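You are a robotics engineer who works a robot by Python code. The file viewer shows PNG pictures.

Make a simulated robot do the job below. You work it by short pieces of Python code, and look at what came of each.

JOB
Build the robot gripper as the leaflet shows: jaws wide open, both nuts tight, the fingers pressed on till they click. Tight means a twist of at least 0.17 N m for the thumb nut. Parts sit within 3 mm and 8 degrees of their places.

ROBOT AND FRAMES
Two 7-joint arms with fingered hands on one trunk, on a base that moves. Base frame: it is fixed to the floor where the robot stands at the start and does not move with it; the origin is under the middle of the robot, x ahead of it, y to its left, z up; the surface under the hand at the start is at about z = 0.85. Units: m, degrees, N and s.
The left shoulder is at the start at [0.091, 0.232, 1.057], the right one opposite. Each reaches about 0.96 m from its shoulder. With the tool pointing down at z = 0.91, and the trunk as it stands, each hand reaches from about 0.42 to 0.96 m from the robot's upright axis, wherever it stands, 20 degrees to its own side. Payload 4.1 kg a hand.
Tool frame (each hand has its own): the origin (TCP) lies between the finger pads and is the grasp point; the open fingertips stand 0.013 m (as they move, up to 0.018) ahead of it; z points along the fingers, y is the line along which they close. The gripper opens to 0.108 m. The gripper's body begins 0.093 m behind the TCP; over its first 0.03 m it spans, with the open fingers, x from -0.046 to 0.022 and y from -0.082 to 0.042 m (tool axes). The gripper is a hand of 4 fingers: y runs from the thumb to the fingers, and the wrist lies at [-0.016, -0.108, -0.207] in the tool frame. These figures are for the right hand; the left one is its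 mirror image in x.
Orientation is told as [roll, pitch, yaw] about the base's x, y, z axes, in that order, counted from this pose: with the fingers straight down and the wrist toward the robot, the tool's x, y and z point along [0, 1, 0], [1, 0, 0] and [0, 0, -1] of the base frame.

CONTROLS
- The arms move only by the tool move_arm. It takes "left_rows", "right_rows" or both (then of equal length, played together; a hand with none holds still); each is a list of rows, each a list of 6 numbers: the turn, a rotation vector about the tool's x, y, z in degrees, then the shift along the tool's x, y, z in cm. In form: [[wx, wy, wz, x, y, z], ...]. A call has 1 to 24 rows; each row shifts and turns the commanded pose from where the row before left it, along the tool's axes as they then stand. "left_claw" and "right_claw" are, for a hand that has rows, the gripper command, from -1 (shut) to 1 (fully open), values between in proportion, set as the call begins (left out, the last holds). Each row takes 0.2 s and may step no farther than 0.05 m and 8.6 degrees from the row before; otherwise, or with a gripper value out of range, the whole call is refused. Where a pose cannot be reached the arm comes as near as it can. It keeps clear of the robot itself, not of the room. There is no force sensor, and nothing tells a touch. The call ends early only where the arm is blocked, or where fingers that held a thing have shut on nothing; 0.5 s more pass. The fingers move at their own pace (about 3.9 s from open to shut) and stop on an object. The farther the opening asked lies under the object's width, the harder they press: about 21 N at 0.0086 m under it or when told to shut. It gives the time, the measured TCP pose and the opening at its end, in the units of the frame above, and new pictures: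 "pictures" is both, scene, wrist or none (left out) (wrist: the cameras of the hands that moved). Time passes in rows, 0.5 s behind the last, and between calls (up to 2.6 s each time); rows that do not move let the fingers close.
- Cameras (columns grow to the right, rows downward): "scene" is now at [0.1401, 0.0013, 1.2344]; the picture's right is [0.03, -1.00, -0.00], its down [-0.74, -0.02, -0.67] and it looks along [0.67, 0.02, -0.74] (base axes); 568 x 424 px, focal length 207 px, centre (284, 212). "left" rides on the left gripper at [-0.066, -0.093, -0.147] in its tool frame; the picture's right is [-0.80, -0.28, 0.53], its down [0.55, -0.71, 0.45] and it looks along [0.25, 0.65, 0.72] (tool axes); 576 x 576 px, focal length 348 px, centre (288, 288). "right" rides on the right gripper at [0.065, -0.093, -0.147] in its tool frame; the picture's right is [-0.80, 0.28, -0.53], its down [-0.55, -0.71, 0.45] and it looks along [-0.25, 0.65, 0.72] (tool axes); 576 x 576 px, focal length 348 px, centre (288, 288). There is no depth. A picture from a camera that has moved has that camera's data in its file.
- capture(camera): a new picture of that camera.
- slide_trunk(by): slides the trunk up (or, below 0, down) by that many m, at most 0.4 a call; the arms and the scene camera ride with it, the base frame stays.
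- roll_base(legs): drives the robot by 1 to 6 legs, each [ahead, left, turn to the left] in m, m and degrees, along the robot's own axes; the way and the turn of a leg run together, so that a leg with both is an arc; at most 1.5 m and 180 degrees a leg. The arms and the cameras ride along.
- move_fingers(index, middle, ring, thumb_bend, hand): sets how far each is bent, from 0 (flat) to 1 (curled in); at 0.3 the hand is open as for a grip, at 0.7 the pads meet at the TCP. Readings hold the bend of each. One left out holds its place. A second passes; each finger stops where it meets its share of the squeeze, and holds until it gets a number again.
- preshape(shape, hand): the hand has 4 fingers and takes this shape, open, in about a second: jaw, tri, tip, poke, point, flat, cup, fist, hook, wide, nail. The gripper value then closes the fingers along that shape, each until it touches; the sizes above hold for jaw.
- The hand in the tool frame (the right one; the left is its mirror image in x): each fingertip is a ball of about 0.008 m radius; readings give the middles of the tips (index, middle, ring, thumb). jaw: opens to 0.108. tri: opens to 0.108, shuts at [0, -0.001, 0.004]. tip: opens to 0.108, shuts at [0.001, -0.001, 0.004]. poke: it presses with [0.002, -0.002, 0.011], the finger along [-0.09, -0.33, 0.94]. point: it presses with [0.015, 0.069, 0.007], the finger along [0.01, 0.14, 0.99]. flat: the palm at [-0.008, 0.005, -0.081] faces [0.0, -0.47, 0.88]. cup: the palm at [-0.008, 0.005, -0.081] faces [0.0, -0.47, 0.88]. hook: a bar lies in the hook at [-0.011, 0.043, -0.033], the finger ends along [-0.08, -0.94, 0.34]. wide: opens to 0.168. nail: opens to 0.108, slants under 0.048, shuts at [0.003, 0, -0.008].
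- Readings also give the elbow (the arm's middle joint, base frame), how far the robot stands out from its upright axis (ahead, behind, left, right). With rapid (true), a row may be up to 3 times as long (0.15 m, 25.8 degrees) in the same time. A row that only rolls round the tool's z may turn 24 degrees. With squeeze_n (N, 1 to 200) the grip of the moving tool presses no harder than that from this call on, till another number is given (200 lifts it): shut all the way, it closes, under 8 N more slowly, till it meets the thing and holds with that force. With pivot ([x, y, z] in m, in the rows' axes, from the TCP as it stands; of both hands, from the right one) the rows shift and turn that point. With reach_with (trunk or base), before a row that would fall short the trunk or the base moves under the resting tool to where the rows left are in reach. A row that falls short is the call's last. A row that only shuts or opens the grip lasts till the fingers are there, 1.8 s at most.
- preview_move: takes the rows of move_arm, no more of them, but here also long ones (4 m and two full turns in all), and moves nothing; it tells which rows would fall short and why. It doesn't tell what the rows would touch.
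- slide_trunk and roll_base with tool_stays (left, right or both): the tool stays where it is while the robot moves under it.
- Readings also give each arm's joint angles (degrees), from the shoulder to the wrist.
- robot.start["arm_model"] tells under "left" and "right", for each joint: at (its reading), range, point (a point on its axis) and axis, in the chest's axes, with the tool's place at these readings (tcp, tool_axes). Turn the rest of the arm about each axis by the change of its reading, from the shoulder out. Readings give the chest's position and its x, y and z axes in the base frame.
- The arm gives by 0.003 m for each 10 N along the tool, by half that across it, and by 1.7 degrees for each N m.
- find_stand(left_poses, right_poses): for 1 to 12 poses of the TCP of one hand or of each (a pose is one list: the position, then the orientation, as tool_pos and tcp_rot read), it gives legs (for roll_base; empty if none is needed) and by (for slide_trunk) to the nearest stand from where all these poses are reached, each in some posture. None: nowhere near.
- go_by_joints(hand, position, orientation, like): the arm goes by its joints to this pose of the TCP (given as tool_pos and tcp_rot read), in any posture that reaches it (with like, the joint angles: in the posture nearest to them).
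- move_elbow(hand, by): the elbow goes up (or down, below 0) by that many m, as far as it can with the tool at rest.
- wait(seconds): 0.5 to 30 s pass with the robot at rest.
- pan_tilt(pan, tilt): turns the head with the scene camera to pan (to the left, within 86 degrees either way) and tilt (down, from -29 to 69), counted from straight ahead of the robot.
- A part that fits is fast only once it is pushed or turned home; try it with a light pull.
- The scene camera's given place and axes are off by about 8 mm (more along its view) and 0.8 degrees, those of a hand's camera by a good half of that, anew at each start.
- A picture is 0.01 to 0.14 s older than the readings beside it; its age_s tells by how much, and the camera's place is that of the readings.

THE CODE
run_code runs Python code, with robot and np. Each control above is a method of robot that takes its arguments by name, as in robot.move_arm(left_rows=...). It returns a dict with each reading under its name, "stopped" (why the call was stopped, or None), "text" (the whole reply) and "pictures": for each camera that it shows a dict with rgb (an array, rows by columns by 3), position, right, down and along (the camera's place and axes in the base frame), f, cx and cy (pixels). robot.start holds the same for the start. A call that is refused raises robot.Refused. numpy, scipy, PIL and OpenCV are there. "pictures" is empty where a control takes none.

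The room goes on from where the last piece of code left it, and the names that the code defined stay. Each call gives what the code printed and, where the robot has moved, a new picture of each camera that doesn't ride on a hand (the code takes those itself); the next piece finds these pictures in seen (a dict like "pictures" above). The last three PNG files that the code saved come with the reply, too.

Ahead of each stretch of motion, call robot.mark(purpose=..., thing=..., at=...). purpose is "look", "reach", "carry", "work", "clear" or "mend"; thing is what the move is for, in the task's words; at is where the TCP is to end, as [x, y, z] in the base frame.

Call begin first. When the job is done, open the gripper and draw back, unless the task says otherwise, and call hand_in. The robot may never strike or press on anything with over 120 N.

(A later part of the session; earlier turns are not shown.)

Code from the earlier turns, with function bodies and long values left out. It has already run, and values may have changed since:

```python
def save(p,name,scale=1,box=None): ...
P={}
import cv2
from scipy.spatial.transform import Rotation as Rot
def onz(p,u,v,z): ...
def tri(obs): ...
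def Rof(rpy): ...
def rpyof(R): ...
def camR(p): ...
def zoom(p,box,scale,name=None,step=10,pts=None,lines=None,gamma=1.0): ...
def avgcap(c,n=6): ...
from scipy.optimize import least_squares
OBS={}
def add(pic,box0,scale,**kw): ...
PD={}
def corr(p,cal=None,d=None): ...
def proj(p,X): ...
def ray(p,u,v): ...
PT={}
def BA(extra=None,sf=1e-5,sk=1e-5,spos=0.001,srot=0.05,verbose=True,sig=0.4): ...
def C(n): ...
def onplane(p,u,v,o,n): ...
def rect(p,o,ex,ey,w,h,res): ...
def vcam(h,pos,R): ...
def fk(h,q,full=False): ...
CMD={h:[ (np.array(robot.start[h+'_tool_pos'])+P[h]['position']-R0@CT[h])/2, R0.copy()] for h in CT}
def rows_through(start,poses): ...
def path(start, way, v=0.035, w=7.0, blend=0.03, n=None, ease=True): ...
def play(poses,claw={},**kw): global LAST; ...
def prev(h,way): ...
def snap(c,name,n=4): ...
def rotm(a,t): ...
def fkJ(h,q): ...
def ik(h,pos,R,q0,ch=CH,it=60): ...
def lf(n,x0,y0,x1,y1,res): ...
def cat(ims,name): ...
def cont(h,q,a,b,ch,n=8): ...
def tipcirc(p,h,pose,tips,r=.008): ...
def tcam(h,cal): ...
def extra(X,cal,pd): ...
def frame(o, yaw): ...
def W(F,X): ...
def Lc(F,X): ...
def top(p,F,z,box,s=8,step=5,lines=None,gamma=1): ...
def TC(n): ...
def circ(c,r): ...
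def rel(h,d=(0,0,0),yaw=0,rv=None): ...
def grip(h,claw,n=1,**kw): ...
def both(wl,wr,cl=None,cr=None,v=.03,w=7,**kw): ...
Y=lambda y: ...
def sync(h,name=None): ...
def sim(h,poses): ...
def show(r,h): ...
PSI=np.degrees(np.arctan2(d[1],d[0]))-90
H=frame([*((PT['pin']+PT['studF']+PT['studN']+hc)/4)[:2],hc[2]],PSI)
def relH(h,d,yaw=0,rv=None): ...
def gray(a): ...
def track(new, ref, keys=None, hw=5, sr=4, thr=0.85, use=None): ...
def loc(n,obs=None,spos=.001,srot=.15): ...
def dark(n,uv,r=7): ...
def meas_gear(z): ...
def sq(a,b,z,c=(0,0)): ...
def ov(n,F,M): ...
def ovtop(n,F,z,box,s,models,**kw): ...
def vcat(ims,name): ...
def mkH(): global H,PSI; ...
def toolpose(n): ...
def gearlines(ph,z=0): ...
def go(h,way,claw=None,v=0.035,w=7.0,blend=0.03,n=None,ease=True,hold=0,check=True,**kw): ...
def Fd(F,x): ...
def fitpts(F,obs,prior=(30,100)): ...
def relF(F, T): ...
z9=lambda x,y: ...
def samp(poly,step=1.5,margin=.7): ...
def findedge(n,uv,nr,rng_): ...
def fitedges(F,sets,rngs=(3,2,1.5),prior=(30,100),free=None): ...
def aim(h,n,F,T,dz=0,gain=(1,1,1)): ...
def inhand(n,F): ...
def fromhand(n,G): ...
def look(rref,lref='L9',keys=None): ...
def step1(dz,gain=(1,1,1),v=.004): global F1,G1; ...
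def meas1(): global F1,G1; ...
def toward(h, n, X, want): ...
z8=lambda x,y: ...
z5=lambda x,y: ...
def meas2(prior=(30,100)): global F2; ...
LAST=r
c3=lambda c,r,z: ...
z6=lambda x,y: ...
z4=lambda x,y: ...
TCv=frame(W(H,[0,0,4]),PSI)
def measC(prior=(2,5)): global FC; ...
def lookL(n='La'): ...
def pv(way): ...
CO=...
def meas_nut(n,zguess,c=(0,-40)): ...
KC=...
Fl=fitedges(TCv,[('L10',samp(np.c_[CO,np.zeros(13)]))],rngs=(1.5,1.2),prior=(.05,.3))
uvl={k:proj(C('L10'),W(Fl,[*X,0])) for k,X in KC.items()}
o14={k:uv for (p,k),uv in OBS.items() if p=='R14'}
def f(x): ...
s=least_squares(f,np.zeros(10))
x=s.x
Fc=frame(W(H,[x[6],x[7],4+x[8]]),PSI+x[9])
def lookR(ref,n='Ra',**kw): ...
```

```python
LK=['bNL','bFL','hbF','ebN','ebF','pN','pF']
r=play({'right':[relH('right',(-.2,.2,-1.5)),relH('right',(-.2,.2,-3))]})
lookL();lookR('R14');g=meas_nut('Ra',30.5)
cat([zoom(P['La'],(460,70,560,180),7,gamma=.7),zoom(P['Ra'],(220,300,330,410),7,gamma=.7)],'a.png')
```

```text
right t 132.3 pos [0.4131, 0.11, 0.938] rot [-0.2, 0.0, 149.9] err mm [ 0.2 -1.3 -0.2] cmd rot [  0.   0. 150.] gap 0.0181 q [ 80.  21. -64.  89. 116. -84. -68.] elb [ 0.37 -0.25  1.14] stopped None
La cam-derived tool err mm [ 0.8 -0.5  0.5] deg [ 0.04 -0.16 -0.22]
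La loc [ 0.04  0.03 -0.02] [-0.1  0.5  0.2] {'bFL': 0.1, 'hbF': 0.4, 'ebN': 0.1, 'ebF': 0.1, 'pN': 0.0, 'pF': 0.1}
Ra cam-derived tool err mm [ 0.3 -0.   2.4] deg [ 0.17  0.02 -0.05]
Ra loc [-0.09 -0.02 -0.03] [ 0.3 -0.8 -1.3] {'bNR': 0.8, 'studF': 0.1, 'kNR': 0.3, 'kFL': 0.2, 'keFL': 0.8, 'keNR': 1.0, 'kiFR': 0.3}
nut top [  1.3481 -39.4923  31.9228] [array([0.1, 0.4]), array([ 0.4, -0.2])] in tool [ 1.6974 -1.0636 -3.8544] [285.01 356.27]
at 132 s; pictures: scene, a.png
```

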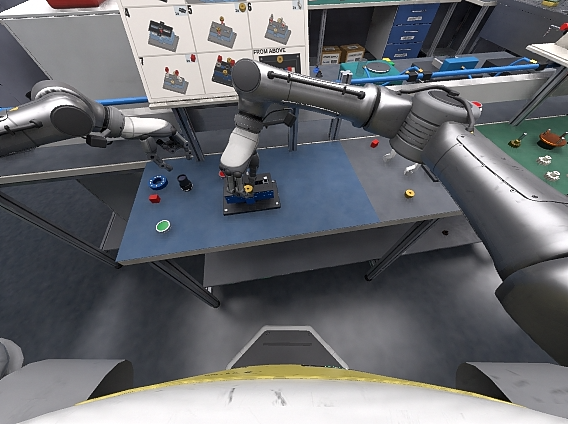

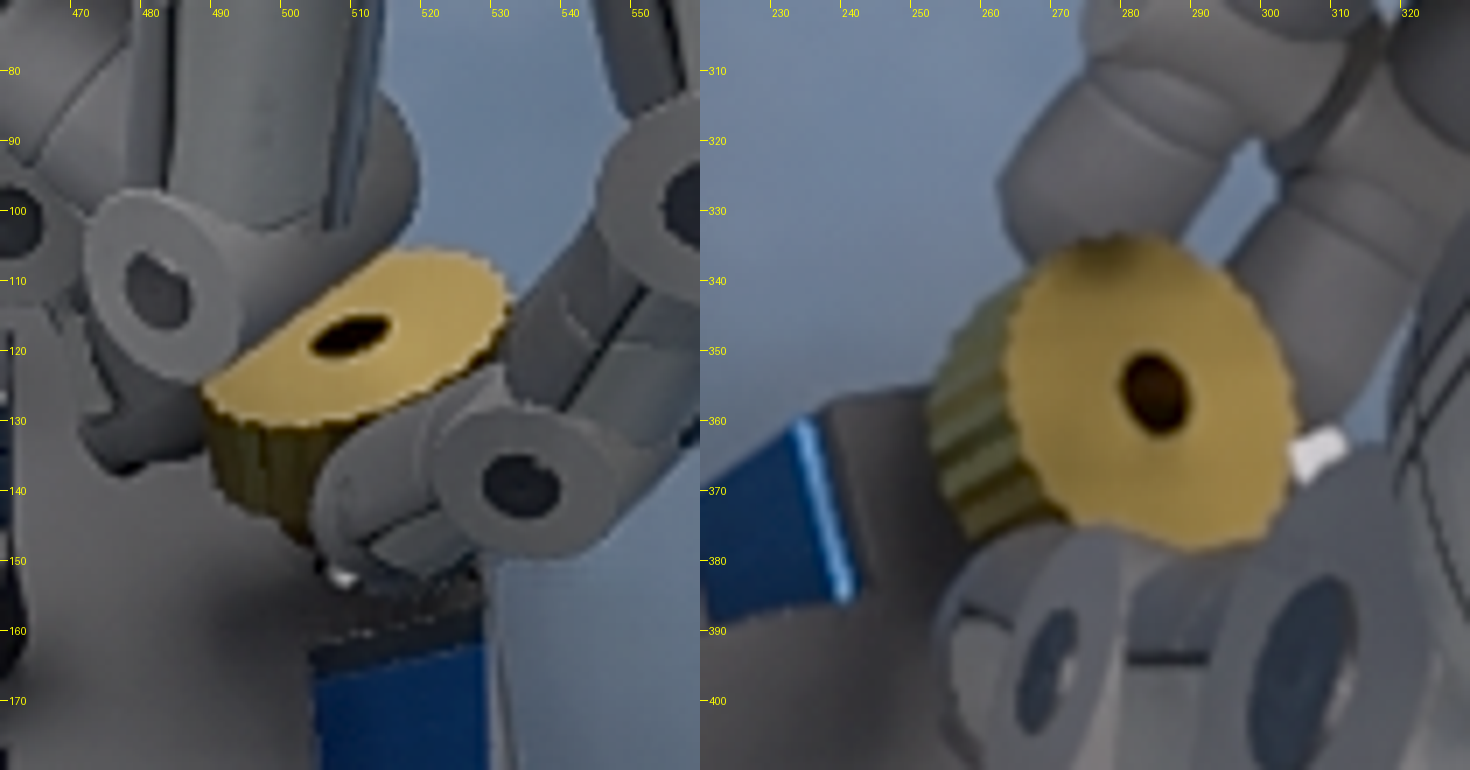

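```python
from scipy import ndimage as ndi
def hole(n,uv,r=14):
    u0,v0=int(uv[0])-r,int(uv[1])-r;a=P[n]['rgb'][v0:v0+2*r+1,u0:u0+2*r+1].astype(np.float32)
    a=cv2.resize(a,None,fx=4,fy=4,interpolation=cv2.INTER_CUBIC);gd=a[...,0]-a[...,2];m=gd<.5*np.percentile(gd,75)
    lab,k=ndi.label(m);best=None
    for i in range(1,k+1):
        yy,xx=np.nonzero(lab==i)
        if min(yy.min(),xx.min())==0 or yy.max()==m.shape[0]-1 or xx.max()==m.shape[1]-1: continue
        if best is None or len(xx)>best[0]: best=(len(xx),u0+(xx.mean()+.5)/4,v0+(yy.mean()+.5)/4)
    return None if best is None or best[0]<100 else best[1:]
def meas_nut(n,zguess):
    u=hole(n,(284.5,357));X0=onz(C(n),*u,H[0][2]+zguess/1000);ul=hole('La',proj(C('La'),X0));tp,tR=toolpose(n)
    if ul is None: print('left view hidden; in-hand px',np.round(u,2),'tcp',Lc(H,tp));return None
    X,res=tri([(C(n),*u),(C('La'),*ul)]);g=Lc(H,X);print('nut top',g.round(2),res,'in tool',(tR.T@(X-tp)*1000).round(2),np.round(u,2),np.round(ul,2),'tcp',Lc(H,tp).round(2));return g
g=meas_nut('Ra',30.5)
r=play({'right':[relH('right',(0,.2,-1.5)),relH('right',(0,.2,-3))]})
lookL();lookR('R14');g=meas_nut('Ra',28)
cat([zoom(P['La'],(460,70,560,180),7,gamma=.7),zoom(P['Ra'],(220,300,330,410),7,gamma=.7)],'a.png')
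```

```text
nut top [ -0.03 -40.21  30.02] [array([-0.1, -0.3]), array([-0.3,  0.1])] in tool [ 1.1   0.37 -1.95] [284.96 356.36] [509.99 118.13] tcp [ -0.64 -39.22  28.07]
right t 133.2 pos [0.4124, 0.1099, 0.9372] rot [-0.2, 0.0, 149.9] err mm [-0.7 -1.4  2. ] cmd rot [  0.   0. 150.] gap 0.018 q [ 80.  21. -64.  89. 116. -84. -69.] elb [ 0.37 -0.25  1.14] stopped None
La cam-derived tool err mm [ 0.7 -0.5  0.7] deg [ 0.05 -0.17 -0.22]
La loc [ 0.03  0.02 -0.02] [-0.2  0.5  0.1] {'bFL': 0.0, 'hbF': 0.2, 'ebN': 0.1, 'ebF': 0.1, 'pN': 0.0, 'pF': 0.2}
Ra cam-derived tool err mm [-0.5 -1.3  3. ] deg [0.2  0.07 0.02]
Ra loc [-0.08 -0.02 -0.09] [ 0.9  0.5 -1.2] {'bNR': 1.0, 'studF': 0.2, 'kNR': 0.3, 'kFL': 0.3, 'keFL': 1.0, 'keNR': 1.2, 'kiFR': 0.3}
nut top [  0.16 -40.    28.08] [array([-0.1, -0.3]), array([-0.2,  0.1])] in tool [ 1.17  0.04 -2.26] [284.98 356.59] [509.53 120.69] tcp [ -0.72 -39.22  25.82]
at 133 s; pictures: scene, a.png
```

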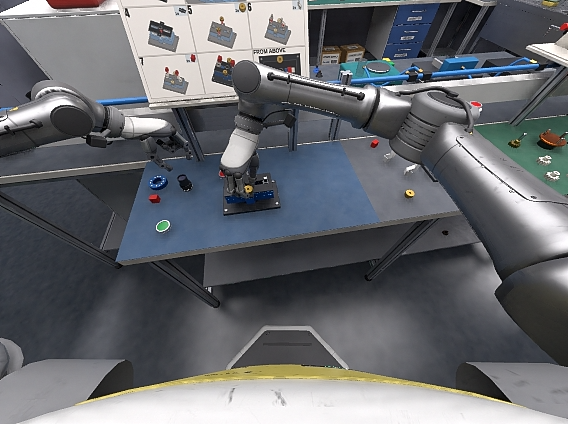

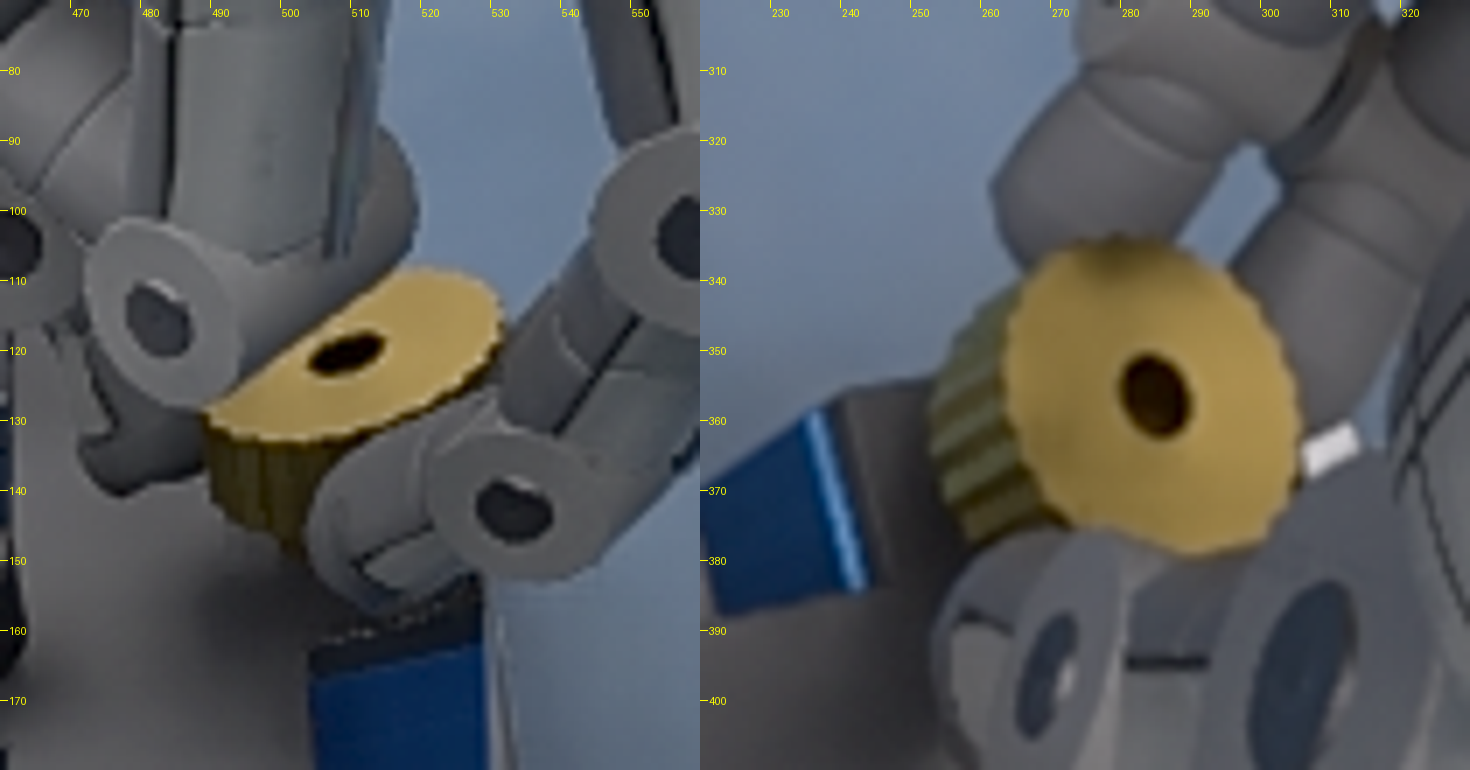

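```python
def turn(h,dyaw,dz=0,piv=(1.0,.2),step=8.,zprof=None):
    p,R=CMD[h];c=p+R@np.array([piv[0],piv[1],0])/1000;n=int(np.ceil(abs(dyaw)/step));out=[]
    for i in range(1,n+1):
        Rz=Rot.from_euler('z',dyaw*i/n,degrees=True).as_matrix();z=dz*i/n if zprof is None else zprof(i/n)
        out.append((c+Rz@(p-c)+[0,0,z/1000],Rz@R))
    return out
def nutz(c=(0,-40),zg=26):
    ul=hole('La',proj(C('La'),W(H,[*c,zg])))
    if ul is None: print('hidden');return
    X=onplane(C('La'),*ul,W(H,[c[0],0,0]),H[1][:,0]);print('nut top from left cam',Lc(H,X).round(2),np.round(ul,2));return Lc(H,X)[2]
z0=nutz()
robot.mark(purpose="work",thing="thumb nut",at=W(H,[0,-40,22]).tolist())
r=play({'right':turn('right',-160,-1.0)})
lookL();snap('right','R15');z1=nutz()
cat([zoom(P['La'],(460,70,560,180),7,gamma=.7),zoom(P['R15'],(40,180,400,540),3,step=20,gamma=.7,pts=proj(C('R15'),[PT[k] for k in ['bNL','bNR','bFL','studF']+list(KC)]))],'a.png')
```

```text
nut top from left cam [  0.   -40.13  28.21] [509.53 120.69]
right t 137.7 pos [0.413, 0.1078, 0.9356] rot [0.2, 0.0, -9.8] err mm [ 1.  -1.8  1.4] cmd rot [  0.   0. -10.] gap 0.0187 q [  79.   17.  -79.  120.   46. -111.  121.] elb [ 0.37 -0.23  1.12] stopped None
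La cam-derived tool err mm [ 0.8 -0.8  0.6] deg [ 0.06 -0.16 -0.22]
La loc [ 0.05  0.05 -0.01] [-0.2  0.5  0.1] {'bFL': 0.1, 'hbF': 0.4, 'ebN': 0.2, 'ebF': 0.1, 'pN': 0.1, 'pF': 0.1}
R15 cam-derived tool err mm [ 0.2 -1.9  3.5] deg [ 0.13 -0.07  0.22]
nut top from left cam [  0.   -40.01  27.83] [509.39 121.3 ]
at 138 s; pictures: scene, a.png
```

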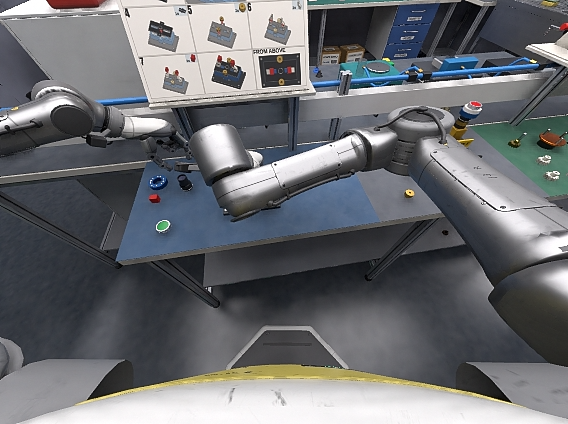

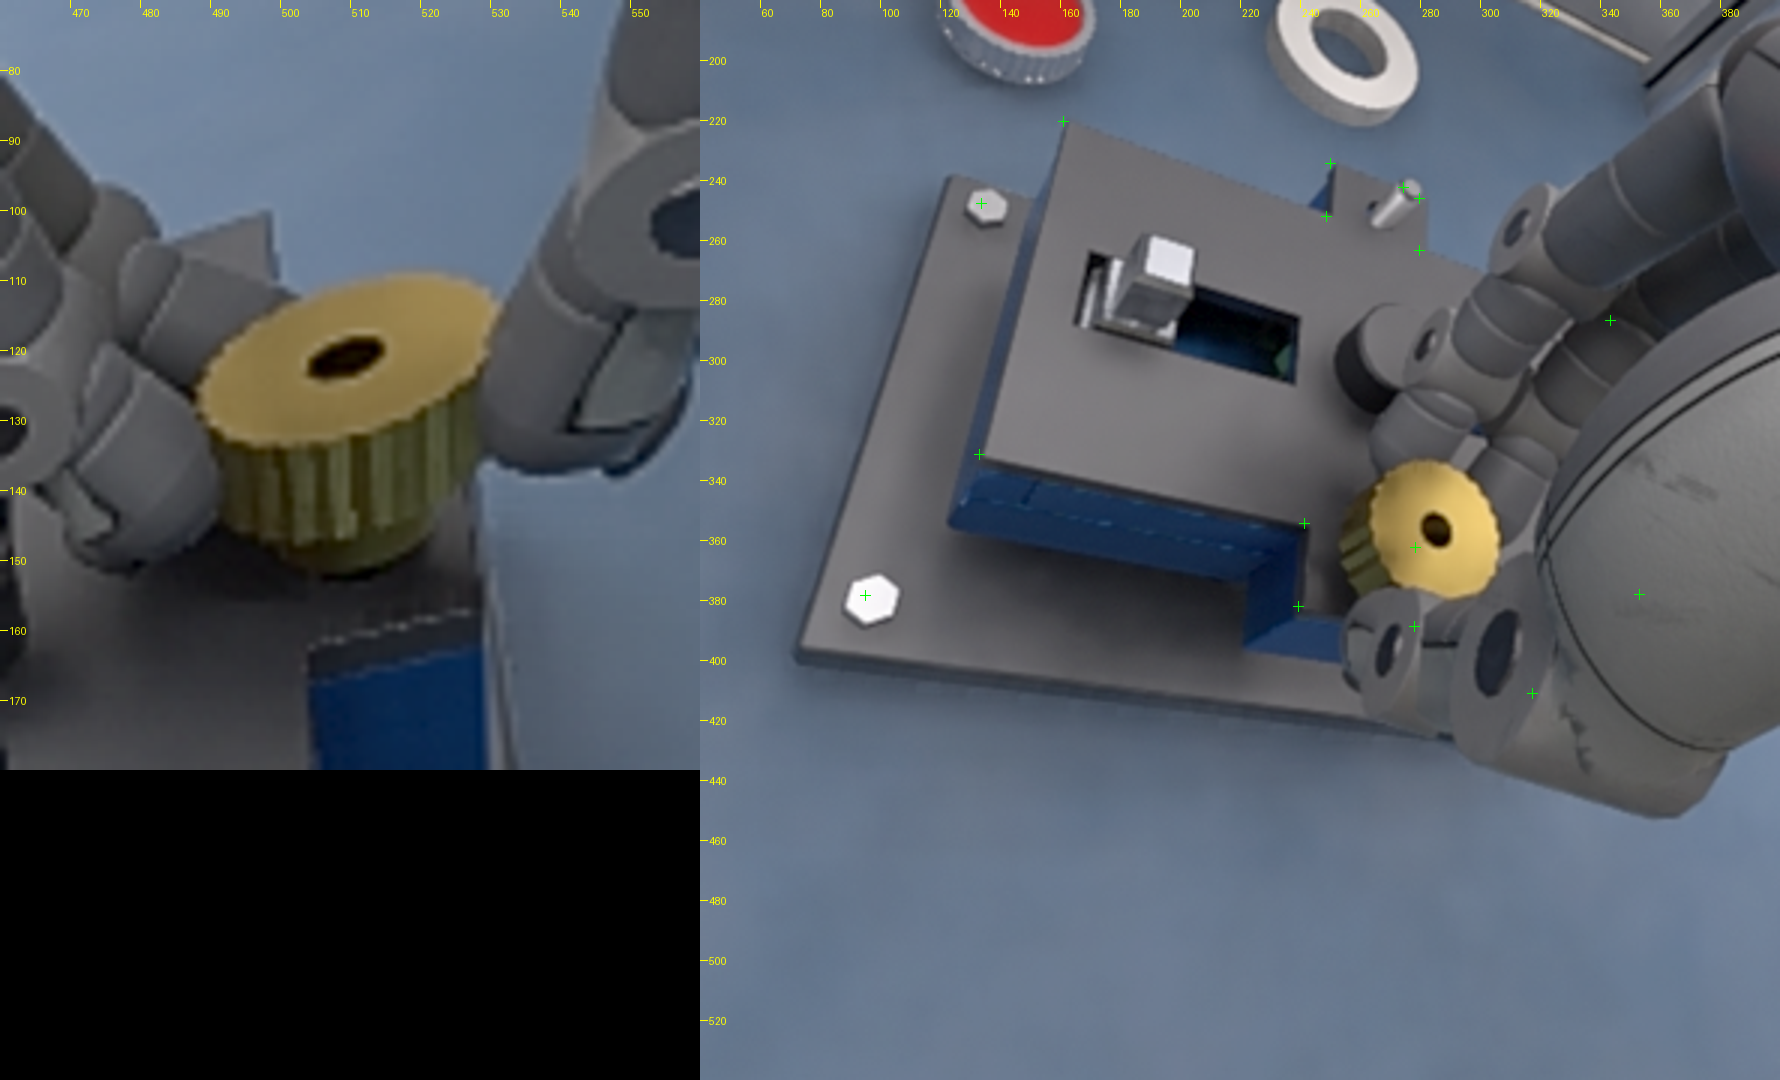

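```python
lookL();z1=nutz()
L_=[proj(C('La'),W(H,c3((0,-40),rr,z))) for rr,z in[(12.2,z1),(12.2,z1-12),(6.5,z1-18),(6.5,4.6)]]
cat([zoom(P['La'],(478,100,542,172),13,gamma=.5),zoom(P['La'],(478,100,542,172),13,gamma=.5,lines=L_)],'a.png')
FA=frame(PT['nutA'],0)
cat([zoom(P['L6'],(400,45,445,90),16,gamma=.7,lines=[proj(C('L6'),W(FA,c3((0,0),rr,z))) for rr,z in[(12.2,0),(12.2,-12),(6.5,-18)]]),zoom(P['R9'],(90,112,150,172),13,gamma=.7,lines=[proj(C('R9'),W(FA,c3((0,0),rr,z))) for rr,z in[(12.2,0),(12.2,-12),(6.5,-18)]])],'b.png')
```

```text
La cam-derived tool err mm [ 0.8 -0.8  0.6] deg [ 0.06 -0.16 -0.22]
La loc [ 0.05  0.06 -0.01] [-0.2  0.5  0.1] {'bFL': 0.1, 'hbF': 0.4, 'ebN': 0.2, 'ebF': 0.1, 'pN': 0.1, 'pF': 0.1}
nut top from left cam [  0.   -40.01  27.83] [509.38 121.31]
at 138 s; pictures: a.png, b.png
```

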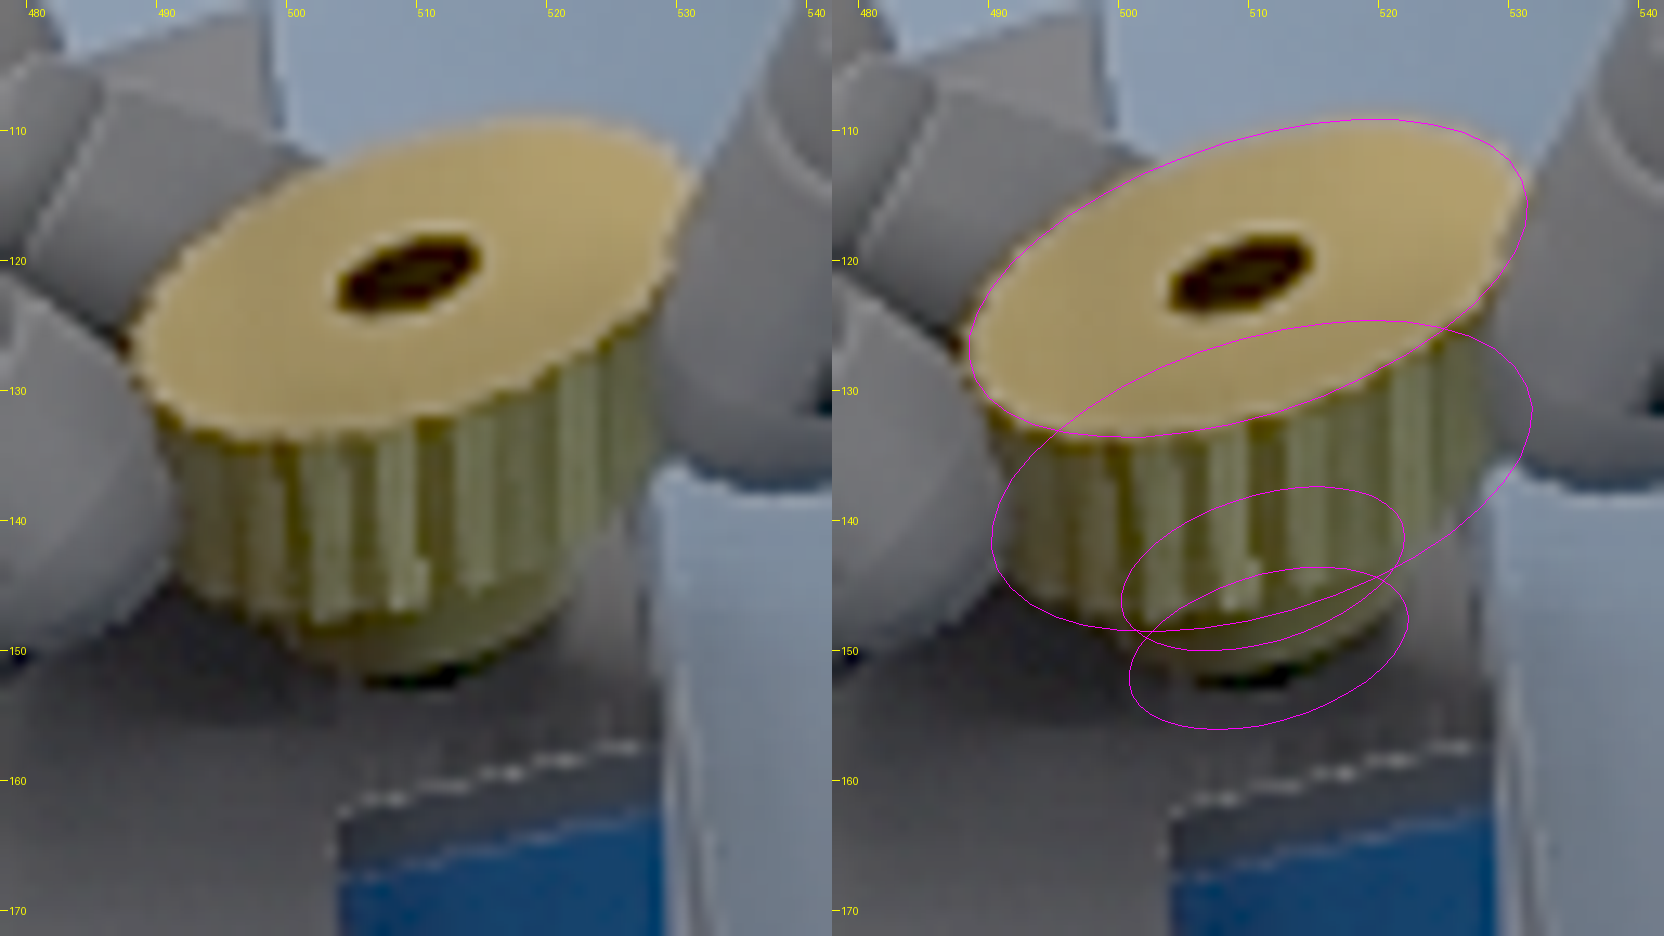

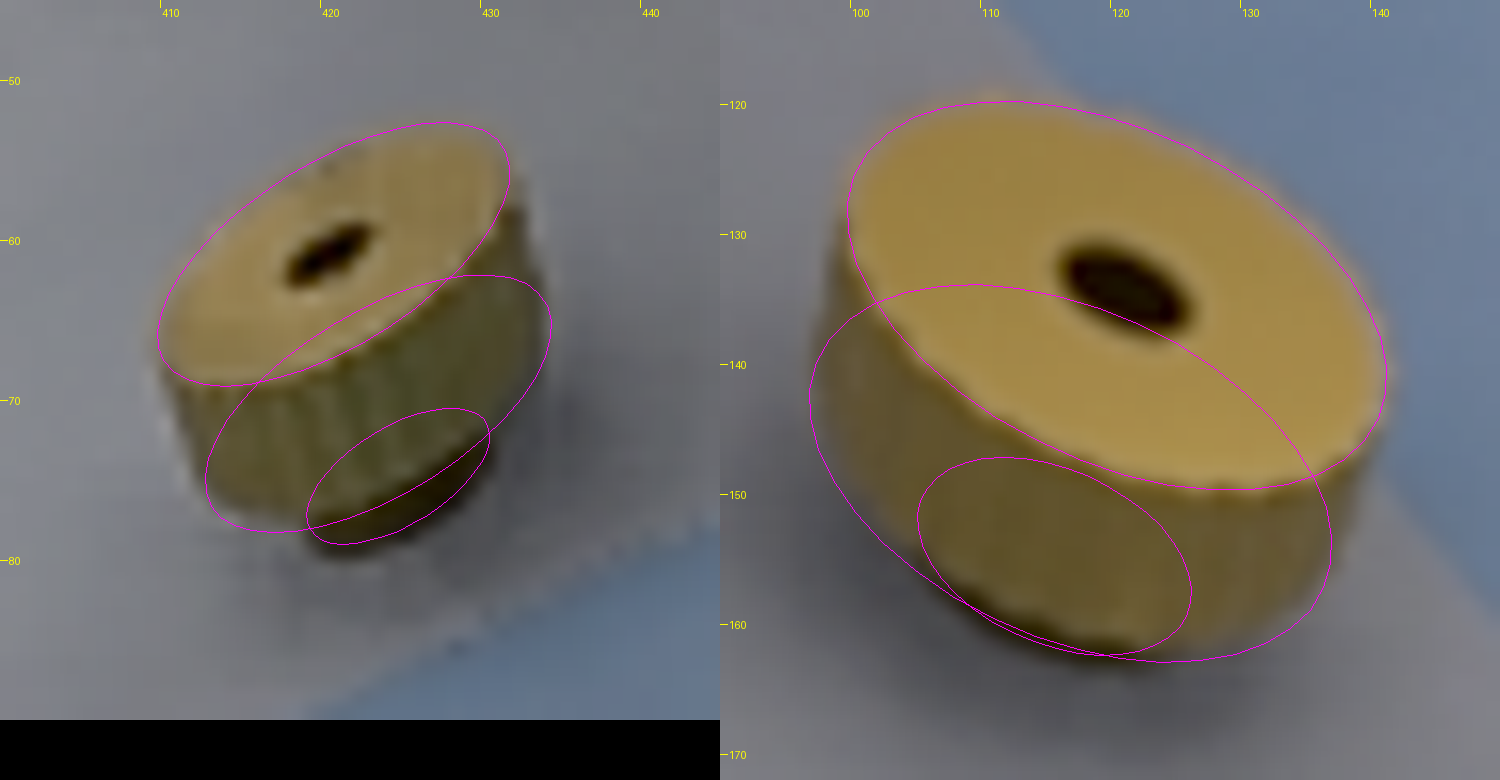

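```python
PIV=np.array([.001,.0002,0])
def rawrows(h,rows,claw=None,**kw):
    global LAST
    a={h+'_rows':[[float(x) for x in r] for r in rows],'pivot':PIV.tolist(),**kw}
    if claw is not None: a[h+'_claw']=float(claw)
    r=robot.move_arm(**a);LAST=r
    p,R=CMD[h]
    for w in rows:
        c=p+R@PIV+R@np.array(w[3:])/100;R=R@Rot.from_rotvec(w[:3],degrees=True).as_matrix();p=c-R@PIV
    CMD[h]=[p,R];show(r,h)
    if r['stopped']: print(r['text']);raise RuntimeError('stopped')
    return r
Z6=[0]*6
def back(to,dz=0,lift=5):
    d=to-rpyof(CMD['right'][1])[2];n=int(np.ceil((d-16)/22))
    return rawrows('right',[Z6,[0,0,-8,0,0,-lift/10]]+[[0,0,-(d-16)/n,0,0,0]]*n+[[0,0,-8,0,0,(lift-dz)/10]],claw=-.42)
def stroke(to,sq=12,step=18):
    d=rpyof(CMD['right'][1])[2]-to;n=int(np.ceil((d-16)/step))
    return rawrows('right',[Z6,[0,0,8,0,0,.02]]+[[0,0,(d-16)/n,0,0,0]]*n+[[0,0,8,0,0,.02]],claw=-1,squeeze_n=sq)
back(168,dz=2.5,lift=7)
lookL();nutz();lookR('R14');g=meas_nut('Ra',27.8);print(LAST['right_fingertips'])
cat([zoom(P['La'],(460,70,560,180),7,gamma=.7),zoom(P['Ra'],(220,300,330,410),7,gamma=.7)],'a.png')
```

```text
right t 141.2 pos [0.4142, 0.1122, 0.937] rot [-0.3, 0.0, 168.0] err mm [1.4 0.7 0.3] cmd rot [  0.   0. 168.] gap 0.0326 q [ 87.  18. -70.  81. 124. -90. -88.] elb [ 0.38 -0.21  1.18] stopped None
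La cam-derived tool err mm [ 1.  -0.   0.1] deg [ 0.04 -0.24 -0.27]
La loc [-0.03  0.09  0.04] [-0.4 -0.2  0.8] {'bNL': 0.2, 'bFL': 0.1, 'hbF': 0.1, 'ebN': 0.2, 'ebF': 0.3, 'pN': 0.2, 'pF': 0.1}
hidden
Ra cam-derived tool err mm [ 1.  -1.4  2.6] deg [ 0.28 -0.04 -0.13]
Ra loc [ 0.06 -0.04 -0.03] [ 0.7  0.2 -0.8] {'bNR': 0.7, 'studF': 0.1, 'kFL': 0.2, 'keNR': 1.7, 'kiFR': 0.4}
left view hidden; in-hand px [282.8  355.93] tcp [ -0.7722 -38.2844  27.5701]
[[0.0098, 0.0232, 0.0044], [-0.0101, 0.0228, 0.0044], [-0.0272, -0.007, -0.0591], [-0.0022, -0.0244, 0.0027]]
at 141 s; pictures: scene, a.png
```

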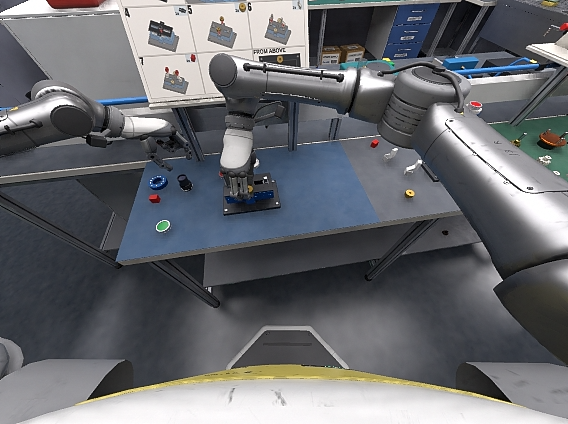

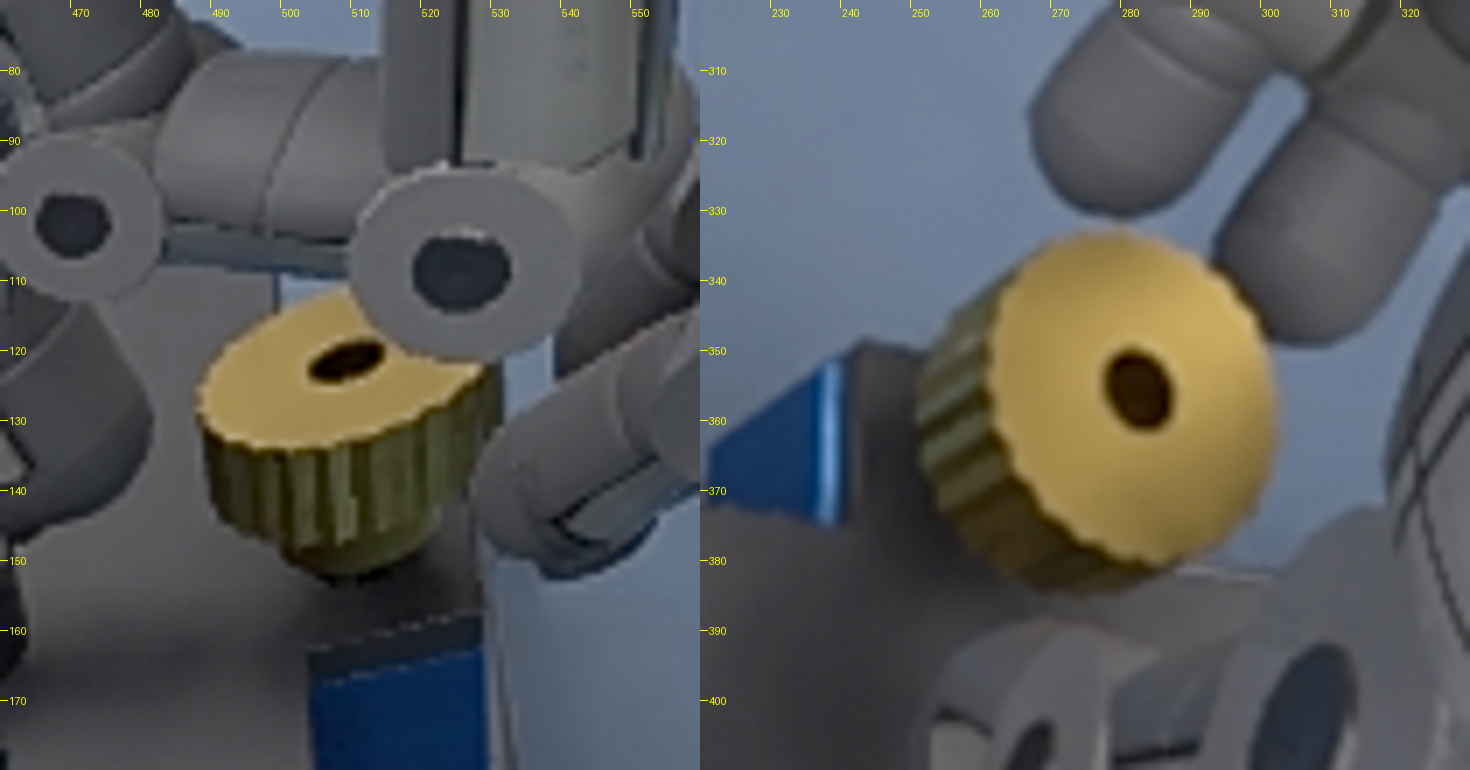

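```python
def hole(n,uv,r=14):
    u0,v0=int(uv[0])-r,int(uv[1])-r;a=P[n]['rgb'][v0:v0+2*r+1,u0:u0+2*r+1].astype(np.float32)
    a=cv2.resize(a,None,fx=4,fy=4,interpolation=cv2.INTER_CUBIC);gd=a[...,0]-a[...,2];lv=np.median(a[...,0][gd>.7*np.percentile(gd,97)])
    for th_ in(.55,.45,.35):
        m=a[...,0]<th_*lv;lab,k=ndi.label(m);best=None
        for i in range(1,k+1):
            yy,xx=np.nonzero(lab==i)
            if min(yy.min(),xx.min())==0 or yy.max()==m.shape[0]-1 or xx.max()==m.shape[1]-1: continue
            if best is None or len(xx)>best[0]: best=(len(xx),u0+(xx.mean()+.5)/4,v0+(yy.mean()+.5)/4)
        if best is not None and best[0]>100: return best[1:]
nutz()
stroke(10)
lookL();nutz();snap('right','Ra');print(LAST['right_fingertips'])
cat([zoom(P['La'],(460,70,560,180),7,gamma=.7),zoom(P['Ra'],(220,300,330,410),7,gamma=.7)],'a.png')
```

```text
nut top from left cam [  0.   -40.17  27.99] [509.68 121.64]
right t 144.7 pos [0.4133, 0.1066, 0.9349] rot [0.0, -0.4, 9.9] err mm [ 0.9 -2.9 -1.4] cmd rot [ 0.  0. 10.] gap 0.0177 q [ 83.  25. -84. 124.  44. -94. 108.] elb [ 0.37 -0.27  1.16] stopped None
La cam-derived tool err mm [ 0.9 -0.3  0.1] deg [ 0.05 -0.22 -0.27]
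La loc [-0.04  0.07  0.01] [-0.3 -0.4  0.5] {'bNL': 0.0, 'bFL': 0.1, 'hbF': 0.1, 'ebN': 0.1, 'ebF': 0.3, 'pN': 0.2, 'pF': 0.1}
nut top from left cam [ -0.   -40.06  27.13] [509.23 122.89]
Ra cam-derived tool err mm [ 1.  -1.9  2. ] deg [ 0.15 -0.39 -0.03]
[[0.0083, 0.0169, 0.0042], [-0.0104, 0.0124, 0.0041], [-0.0262, -0.0042, -0.0709], [0.0005, -0.018, 0.0028]]
at 145 s; pictures: scene, a.png
```

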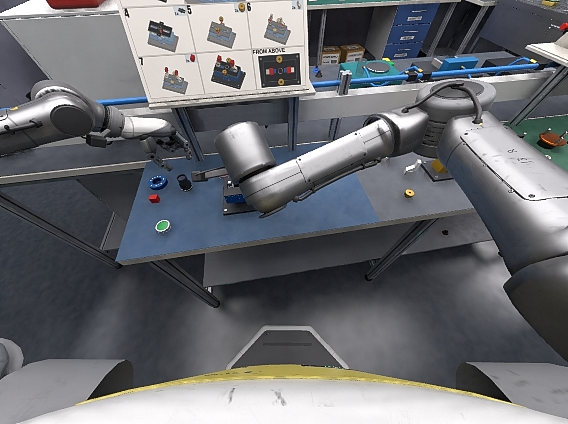

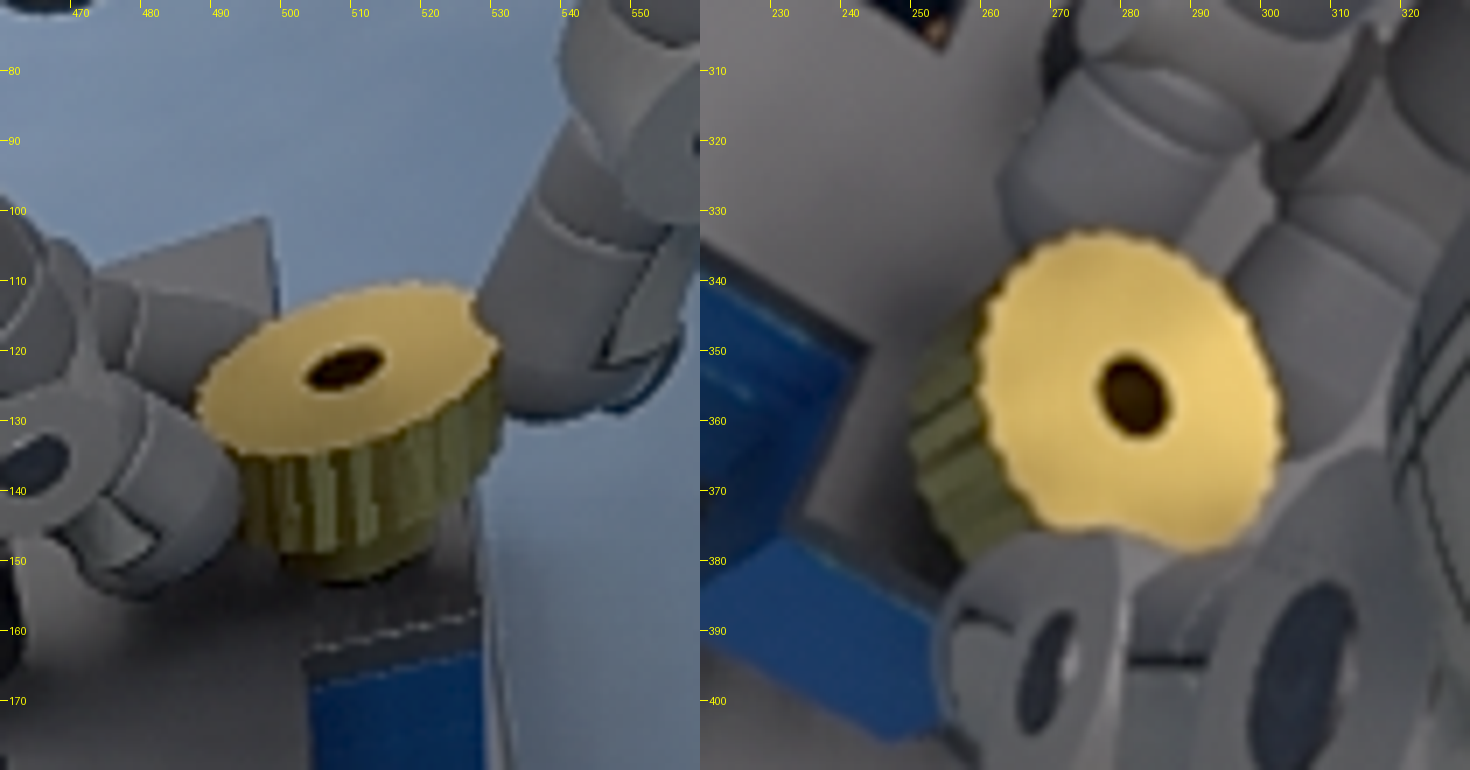

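```python
zp=27.13
for i in range(3):
    back(168,dz=-.3,lift=5)
    stroke(10,step=14)
    lookL();z=nutz()
    if z is None or zp-z<.6: break
    zp=z
snap('right','Ra');print(LAST['right_fingertips'])
cat([zoom(P['La'],(460,70,560,180),7,gamma=.6),zoom(P['Ra'],(220,300,330,410),7,gamma=.7)],'a.png')
```

```text
right t 148.0 pos [0.4149, 0.1102, 0.9371] rot [-0.5, -0.2, 168.1] err mm [ 2.1 -1.3  1.1] cmd rot [  0.   0. 168.] gap 0.033 q [ 87.  18. -70.  81. 123. -90. -88.] elb [ 0.38 -0.21  1.18] stopped None
right t 152.3 pos [0.4115, 0.1072, 0.9365] rot [0.2, 0.1, 10.1] err mm [-0.9 -2.3  0.9] cmd rot [ 0.  0. 10.] gap 0.016 q [ 83.  25. -84. 124.  44. -93. 107.] elb [ 0.37 -0.26  1.16] stopped None
La cam-derived tool err mm [ 1.  -0.1 -0.2] deg [ 0.04 -0.21 -0.27]
La loc [-0.04  0.07  0.03] [-0.4 -0.3  0.6] {'bNL': 0.0, 'bFL': 0.1, 'hbF': 0.0, 'ebN': 0.1, 'ebF': 0.2, 'pN': 0.3, 'pF': 0.1}
nut top from left cam [ -0.   -40.08  26.77] [509.32 122.87]
Ra cam-derived tool err mm [ 0.1 -2.2  2.6] deg [0.17 0.06 0.09]
[[0.0102, 0.0162, 0.0041], [-0.0102, 0.0131, 0.0044], [-0.028, -0.0043, -0.0707], [0.0, -0.0186, 0.0032]]
at 152 s; pictures: scene, a.png
```

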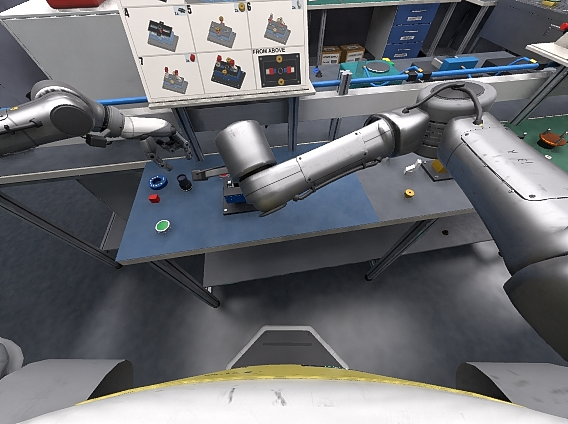

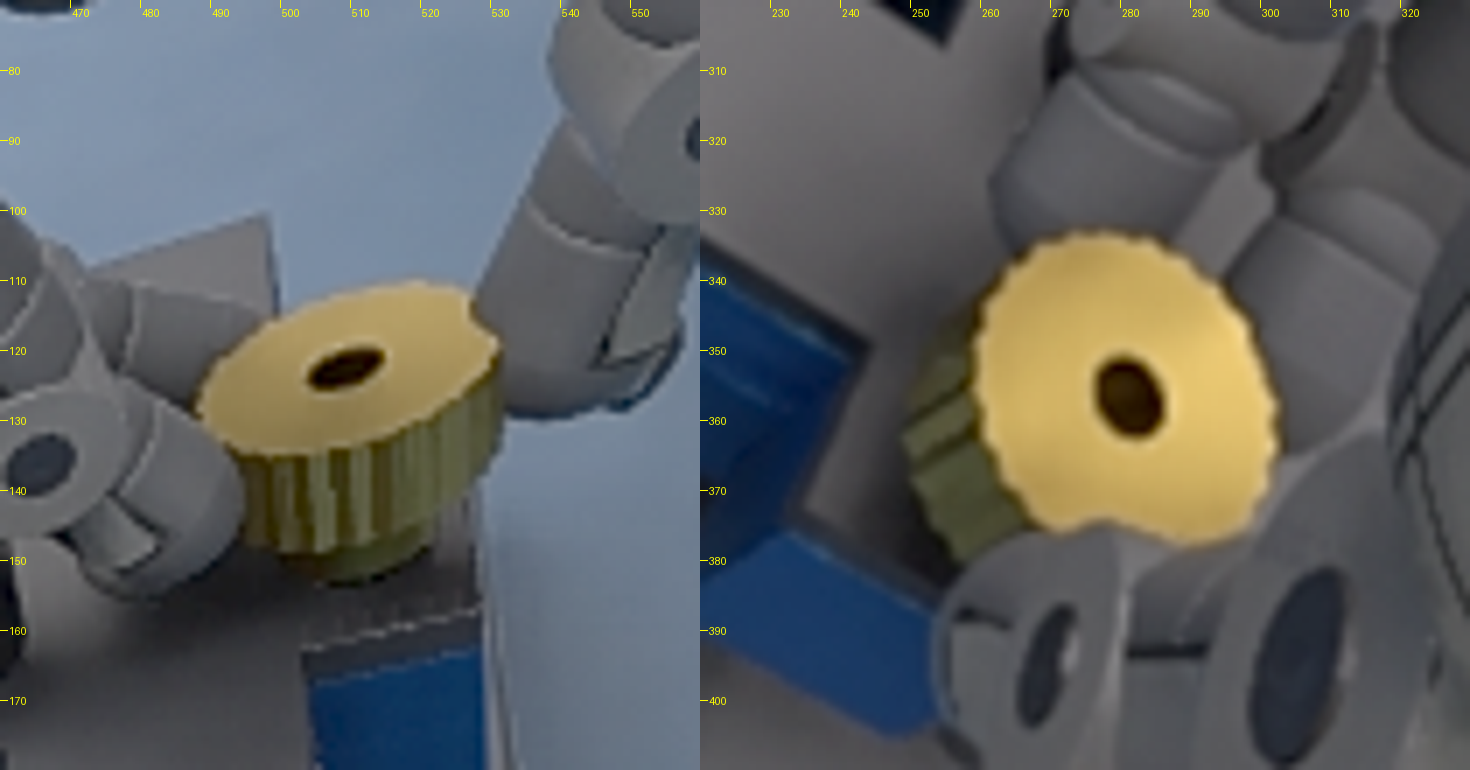

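```python
def knurl(c,ctr,a0=0,a1=360,N=None,yaw=0):
    # rim radius against the angle round the nut's top; returns (count, phase in degrees, amplitude)
    an=np.radians(np.arange(a0,a1,1.));rr=np.arange(10.3,14.0,.05)
    X=ctr+np.stack([np.cos(an)[:,None]*rr,np.sin(an)[:,None]*rr,0*an[:,None]*rr],-1)/1000
    uv=(proj(c,X)-.5).astype(np.float32);a=cv2.remap(c['rgb'].astype(np.float32),uv[...,0],uv[...,1],cv2.INTER_CUBIC)
    i0=a[:,:6].mean(1,keepdims=True);i1=a[:,-10:].mean(1,keepdims=True);d=i0-i1
    f=np.clip(((a-i1)*d).sum(2)/(d*d).sum(2),0,1).sum(1)*.05
    f=f-ndi.gaussian_filter1d(f,8);f=np.clip(f,-.3,.3)
    sp={n:(f*np.exp(1j*n*an)).mean()*2 for n in (range(12,40) if N is None else [N])};n=max(sp,key=lambda k:abs(sp[k]))
    return n,round(float(np.degrees(np.angle(sp[n]))/n%(360/n)),1),round(float(abs(sp[n])),3)
def kn_hand(n,zt=1.5,N=None):
    c=TC(n);u=hole(n,(283,357));return knurl(c,onz(c,*u,zt/1000),-150,140,N)
for n in['R14','R15','Ra']: print(n,kn_hand(n))
c=C('R1');print(knurl(c,onz(c,*hole('R1',(73.3,503.3)),PT['nutA'][2])))
z1=26.8
L_=[proj(C('La'),W(H,c3((0,-40),rr,z))) for rr,z in[(12.2,z1),(7,z1-19),(7,4.7)]]
cat([zoom(P['La'],(478,100,542,172),13,gamma=.5),zoom(P['La'],(478,100,542,172),13,gamma=.5,lines=L_)],'a.png')
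```

```text
R14 (24, 6.0, 0.117)
R15 (24, 10.1, 0.164)
Ra (24, 13.1, 0.175)
(24, 3.5, 0.199)
at 152 s; pictures: a.png
```

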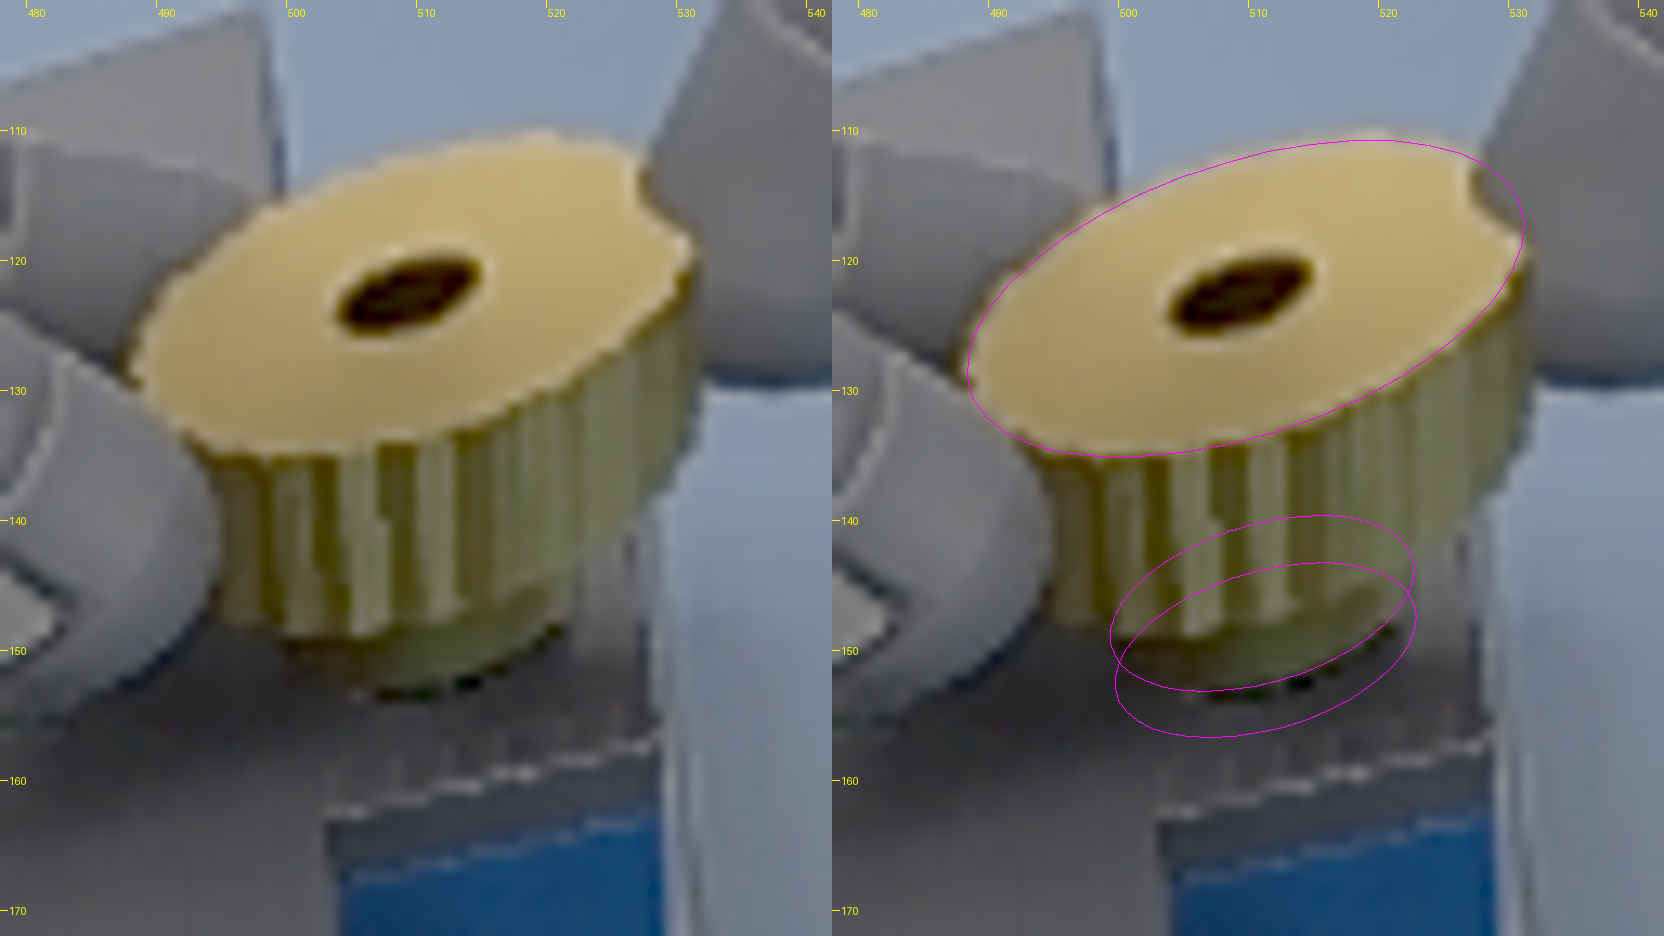

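```python
import inspect
print({k:LAST[k] for k in LAST if k not in('pictures','text')})
print(CMD['right'][0], rpyof(CMD['right'][1]))
```

```text
{'stopped': None, 'time_s': 152.3, 'left_tool_pos': [0.493, 0.3104, 0.9602], 'left_tcp_rot': [-4.8, -6.0, -47.2], 'left_finger_gap': 0.0432, 'left_shape': 'tip', 'left_bend': [0.53, 0.93, 0.95, 0.53], 'left_fingertips': [[-0.0001, 0.0287, 0.0041], [0.0096, -0.0037, -0.0507], [0.0271, -0.0079, -0.0601], [0.002, -0.0303, 0.0035]], 'left_joint angles': [46.4, 83.7, -47.0, 118.8, 95.8, -44.2, -3.4], 'left_elbow': [0.1289, 0.5923, 1.1788], 'right_tool_pos': [0.4115, 0.1072, 0.9365], 'right_tcp_rot': [0.2, 0.1, 10.1], 'right_finger_gap': 0.016, 'right_shape': 'tri', 'right_bend': [0.64, 0.67, 1.0, 0.63], 'right_fingertips': [[0.0102, 0.0162, 0.0041], [-0.0102, 0.0131, 0.0044], [-0.028, -0.0043, -0.0707], [0.0, -0.0186, 0.0032]], 'right_joint angles': [82.9, 24.7, -83.8, 123.9, 43.9, -93.3, 107.0], 'right_elbow': [0.3728, -0.2646, 1.1567], "right joints allow a turn about the tool's z of": [70.0, -260.0], 'trunk travel left (down, up)': [-0.681, 0.259], 'robot x, y, heading': [-0.0965, 0.0008, 0.1], 'stands out': [0.653, 0.289, 0.668, 0.338], 'chest position': [-0.0939, 0.0011, 1.1733], 'chest axes': [[1.0, -0.0001, -0.0036], [0.0001, 1.0, -0.0008], [0.0036, 0.0008, 1.0]], 'head pan, tilt': [0.0, 54.9]}
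[0.4124 0.1095 0.9356] [ 0.  0. 10.]
at 152 s; pictures: none, as the robot has not moved
```

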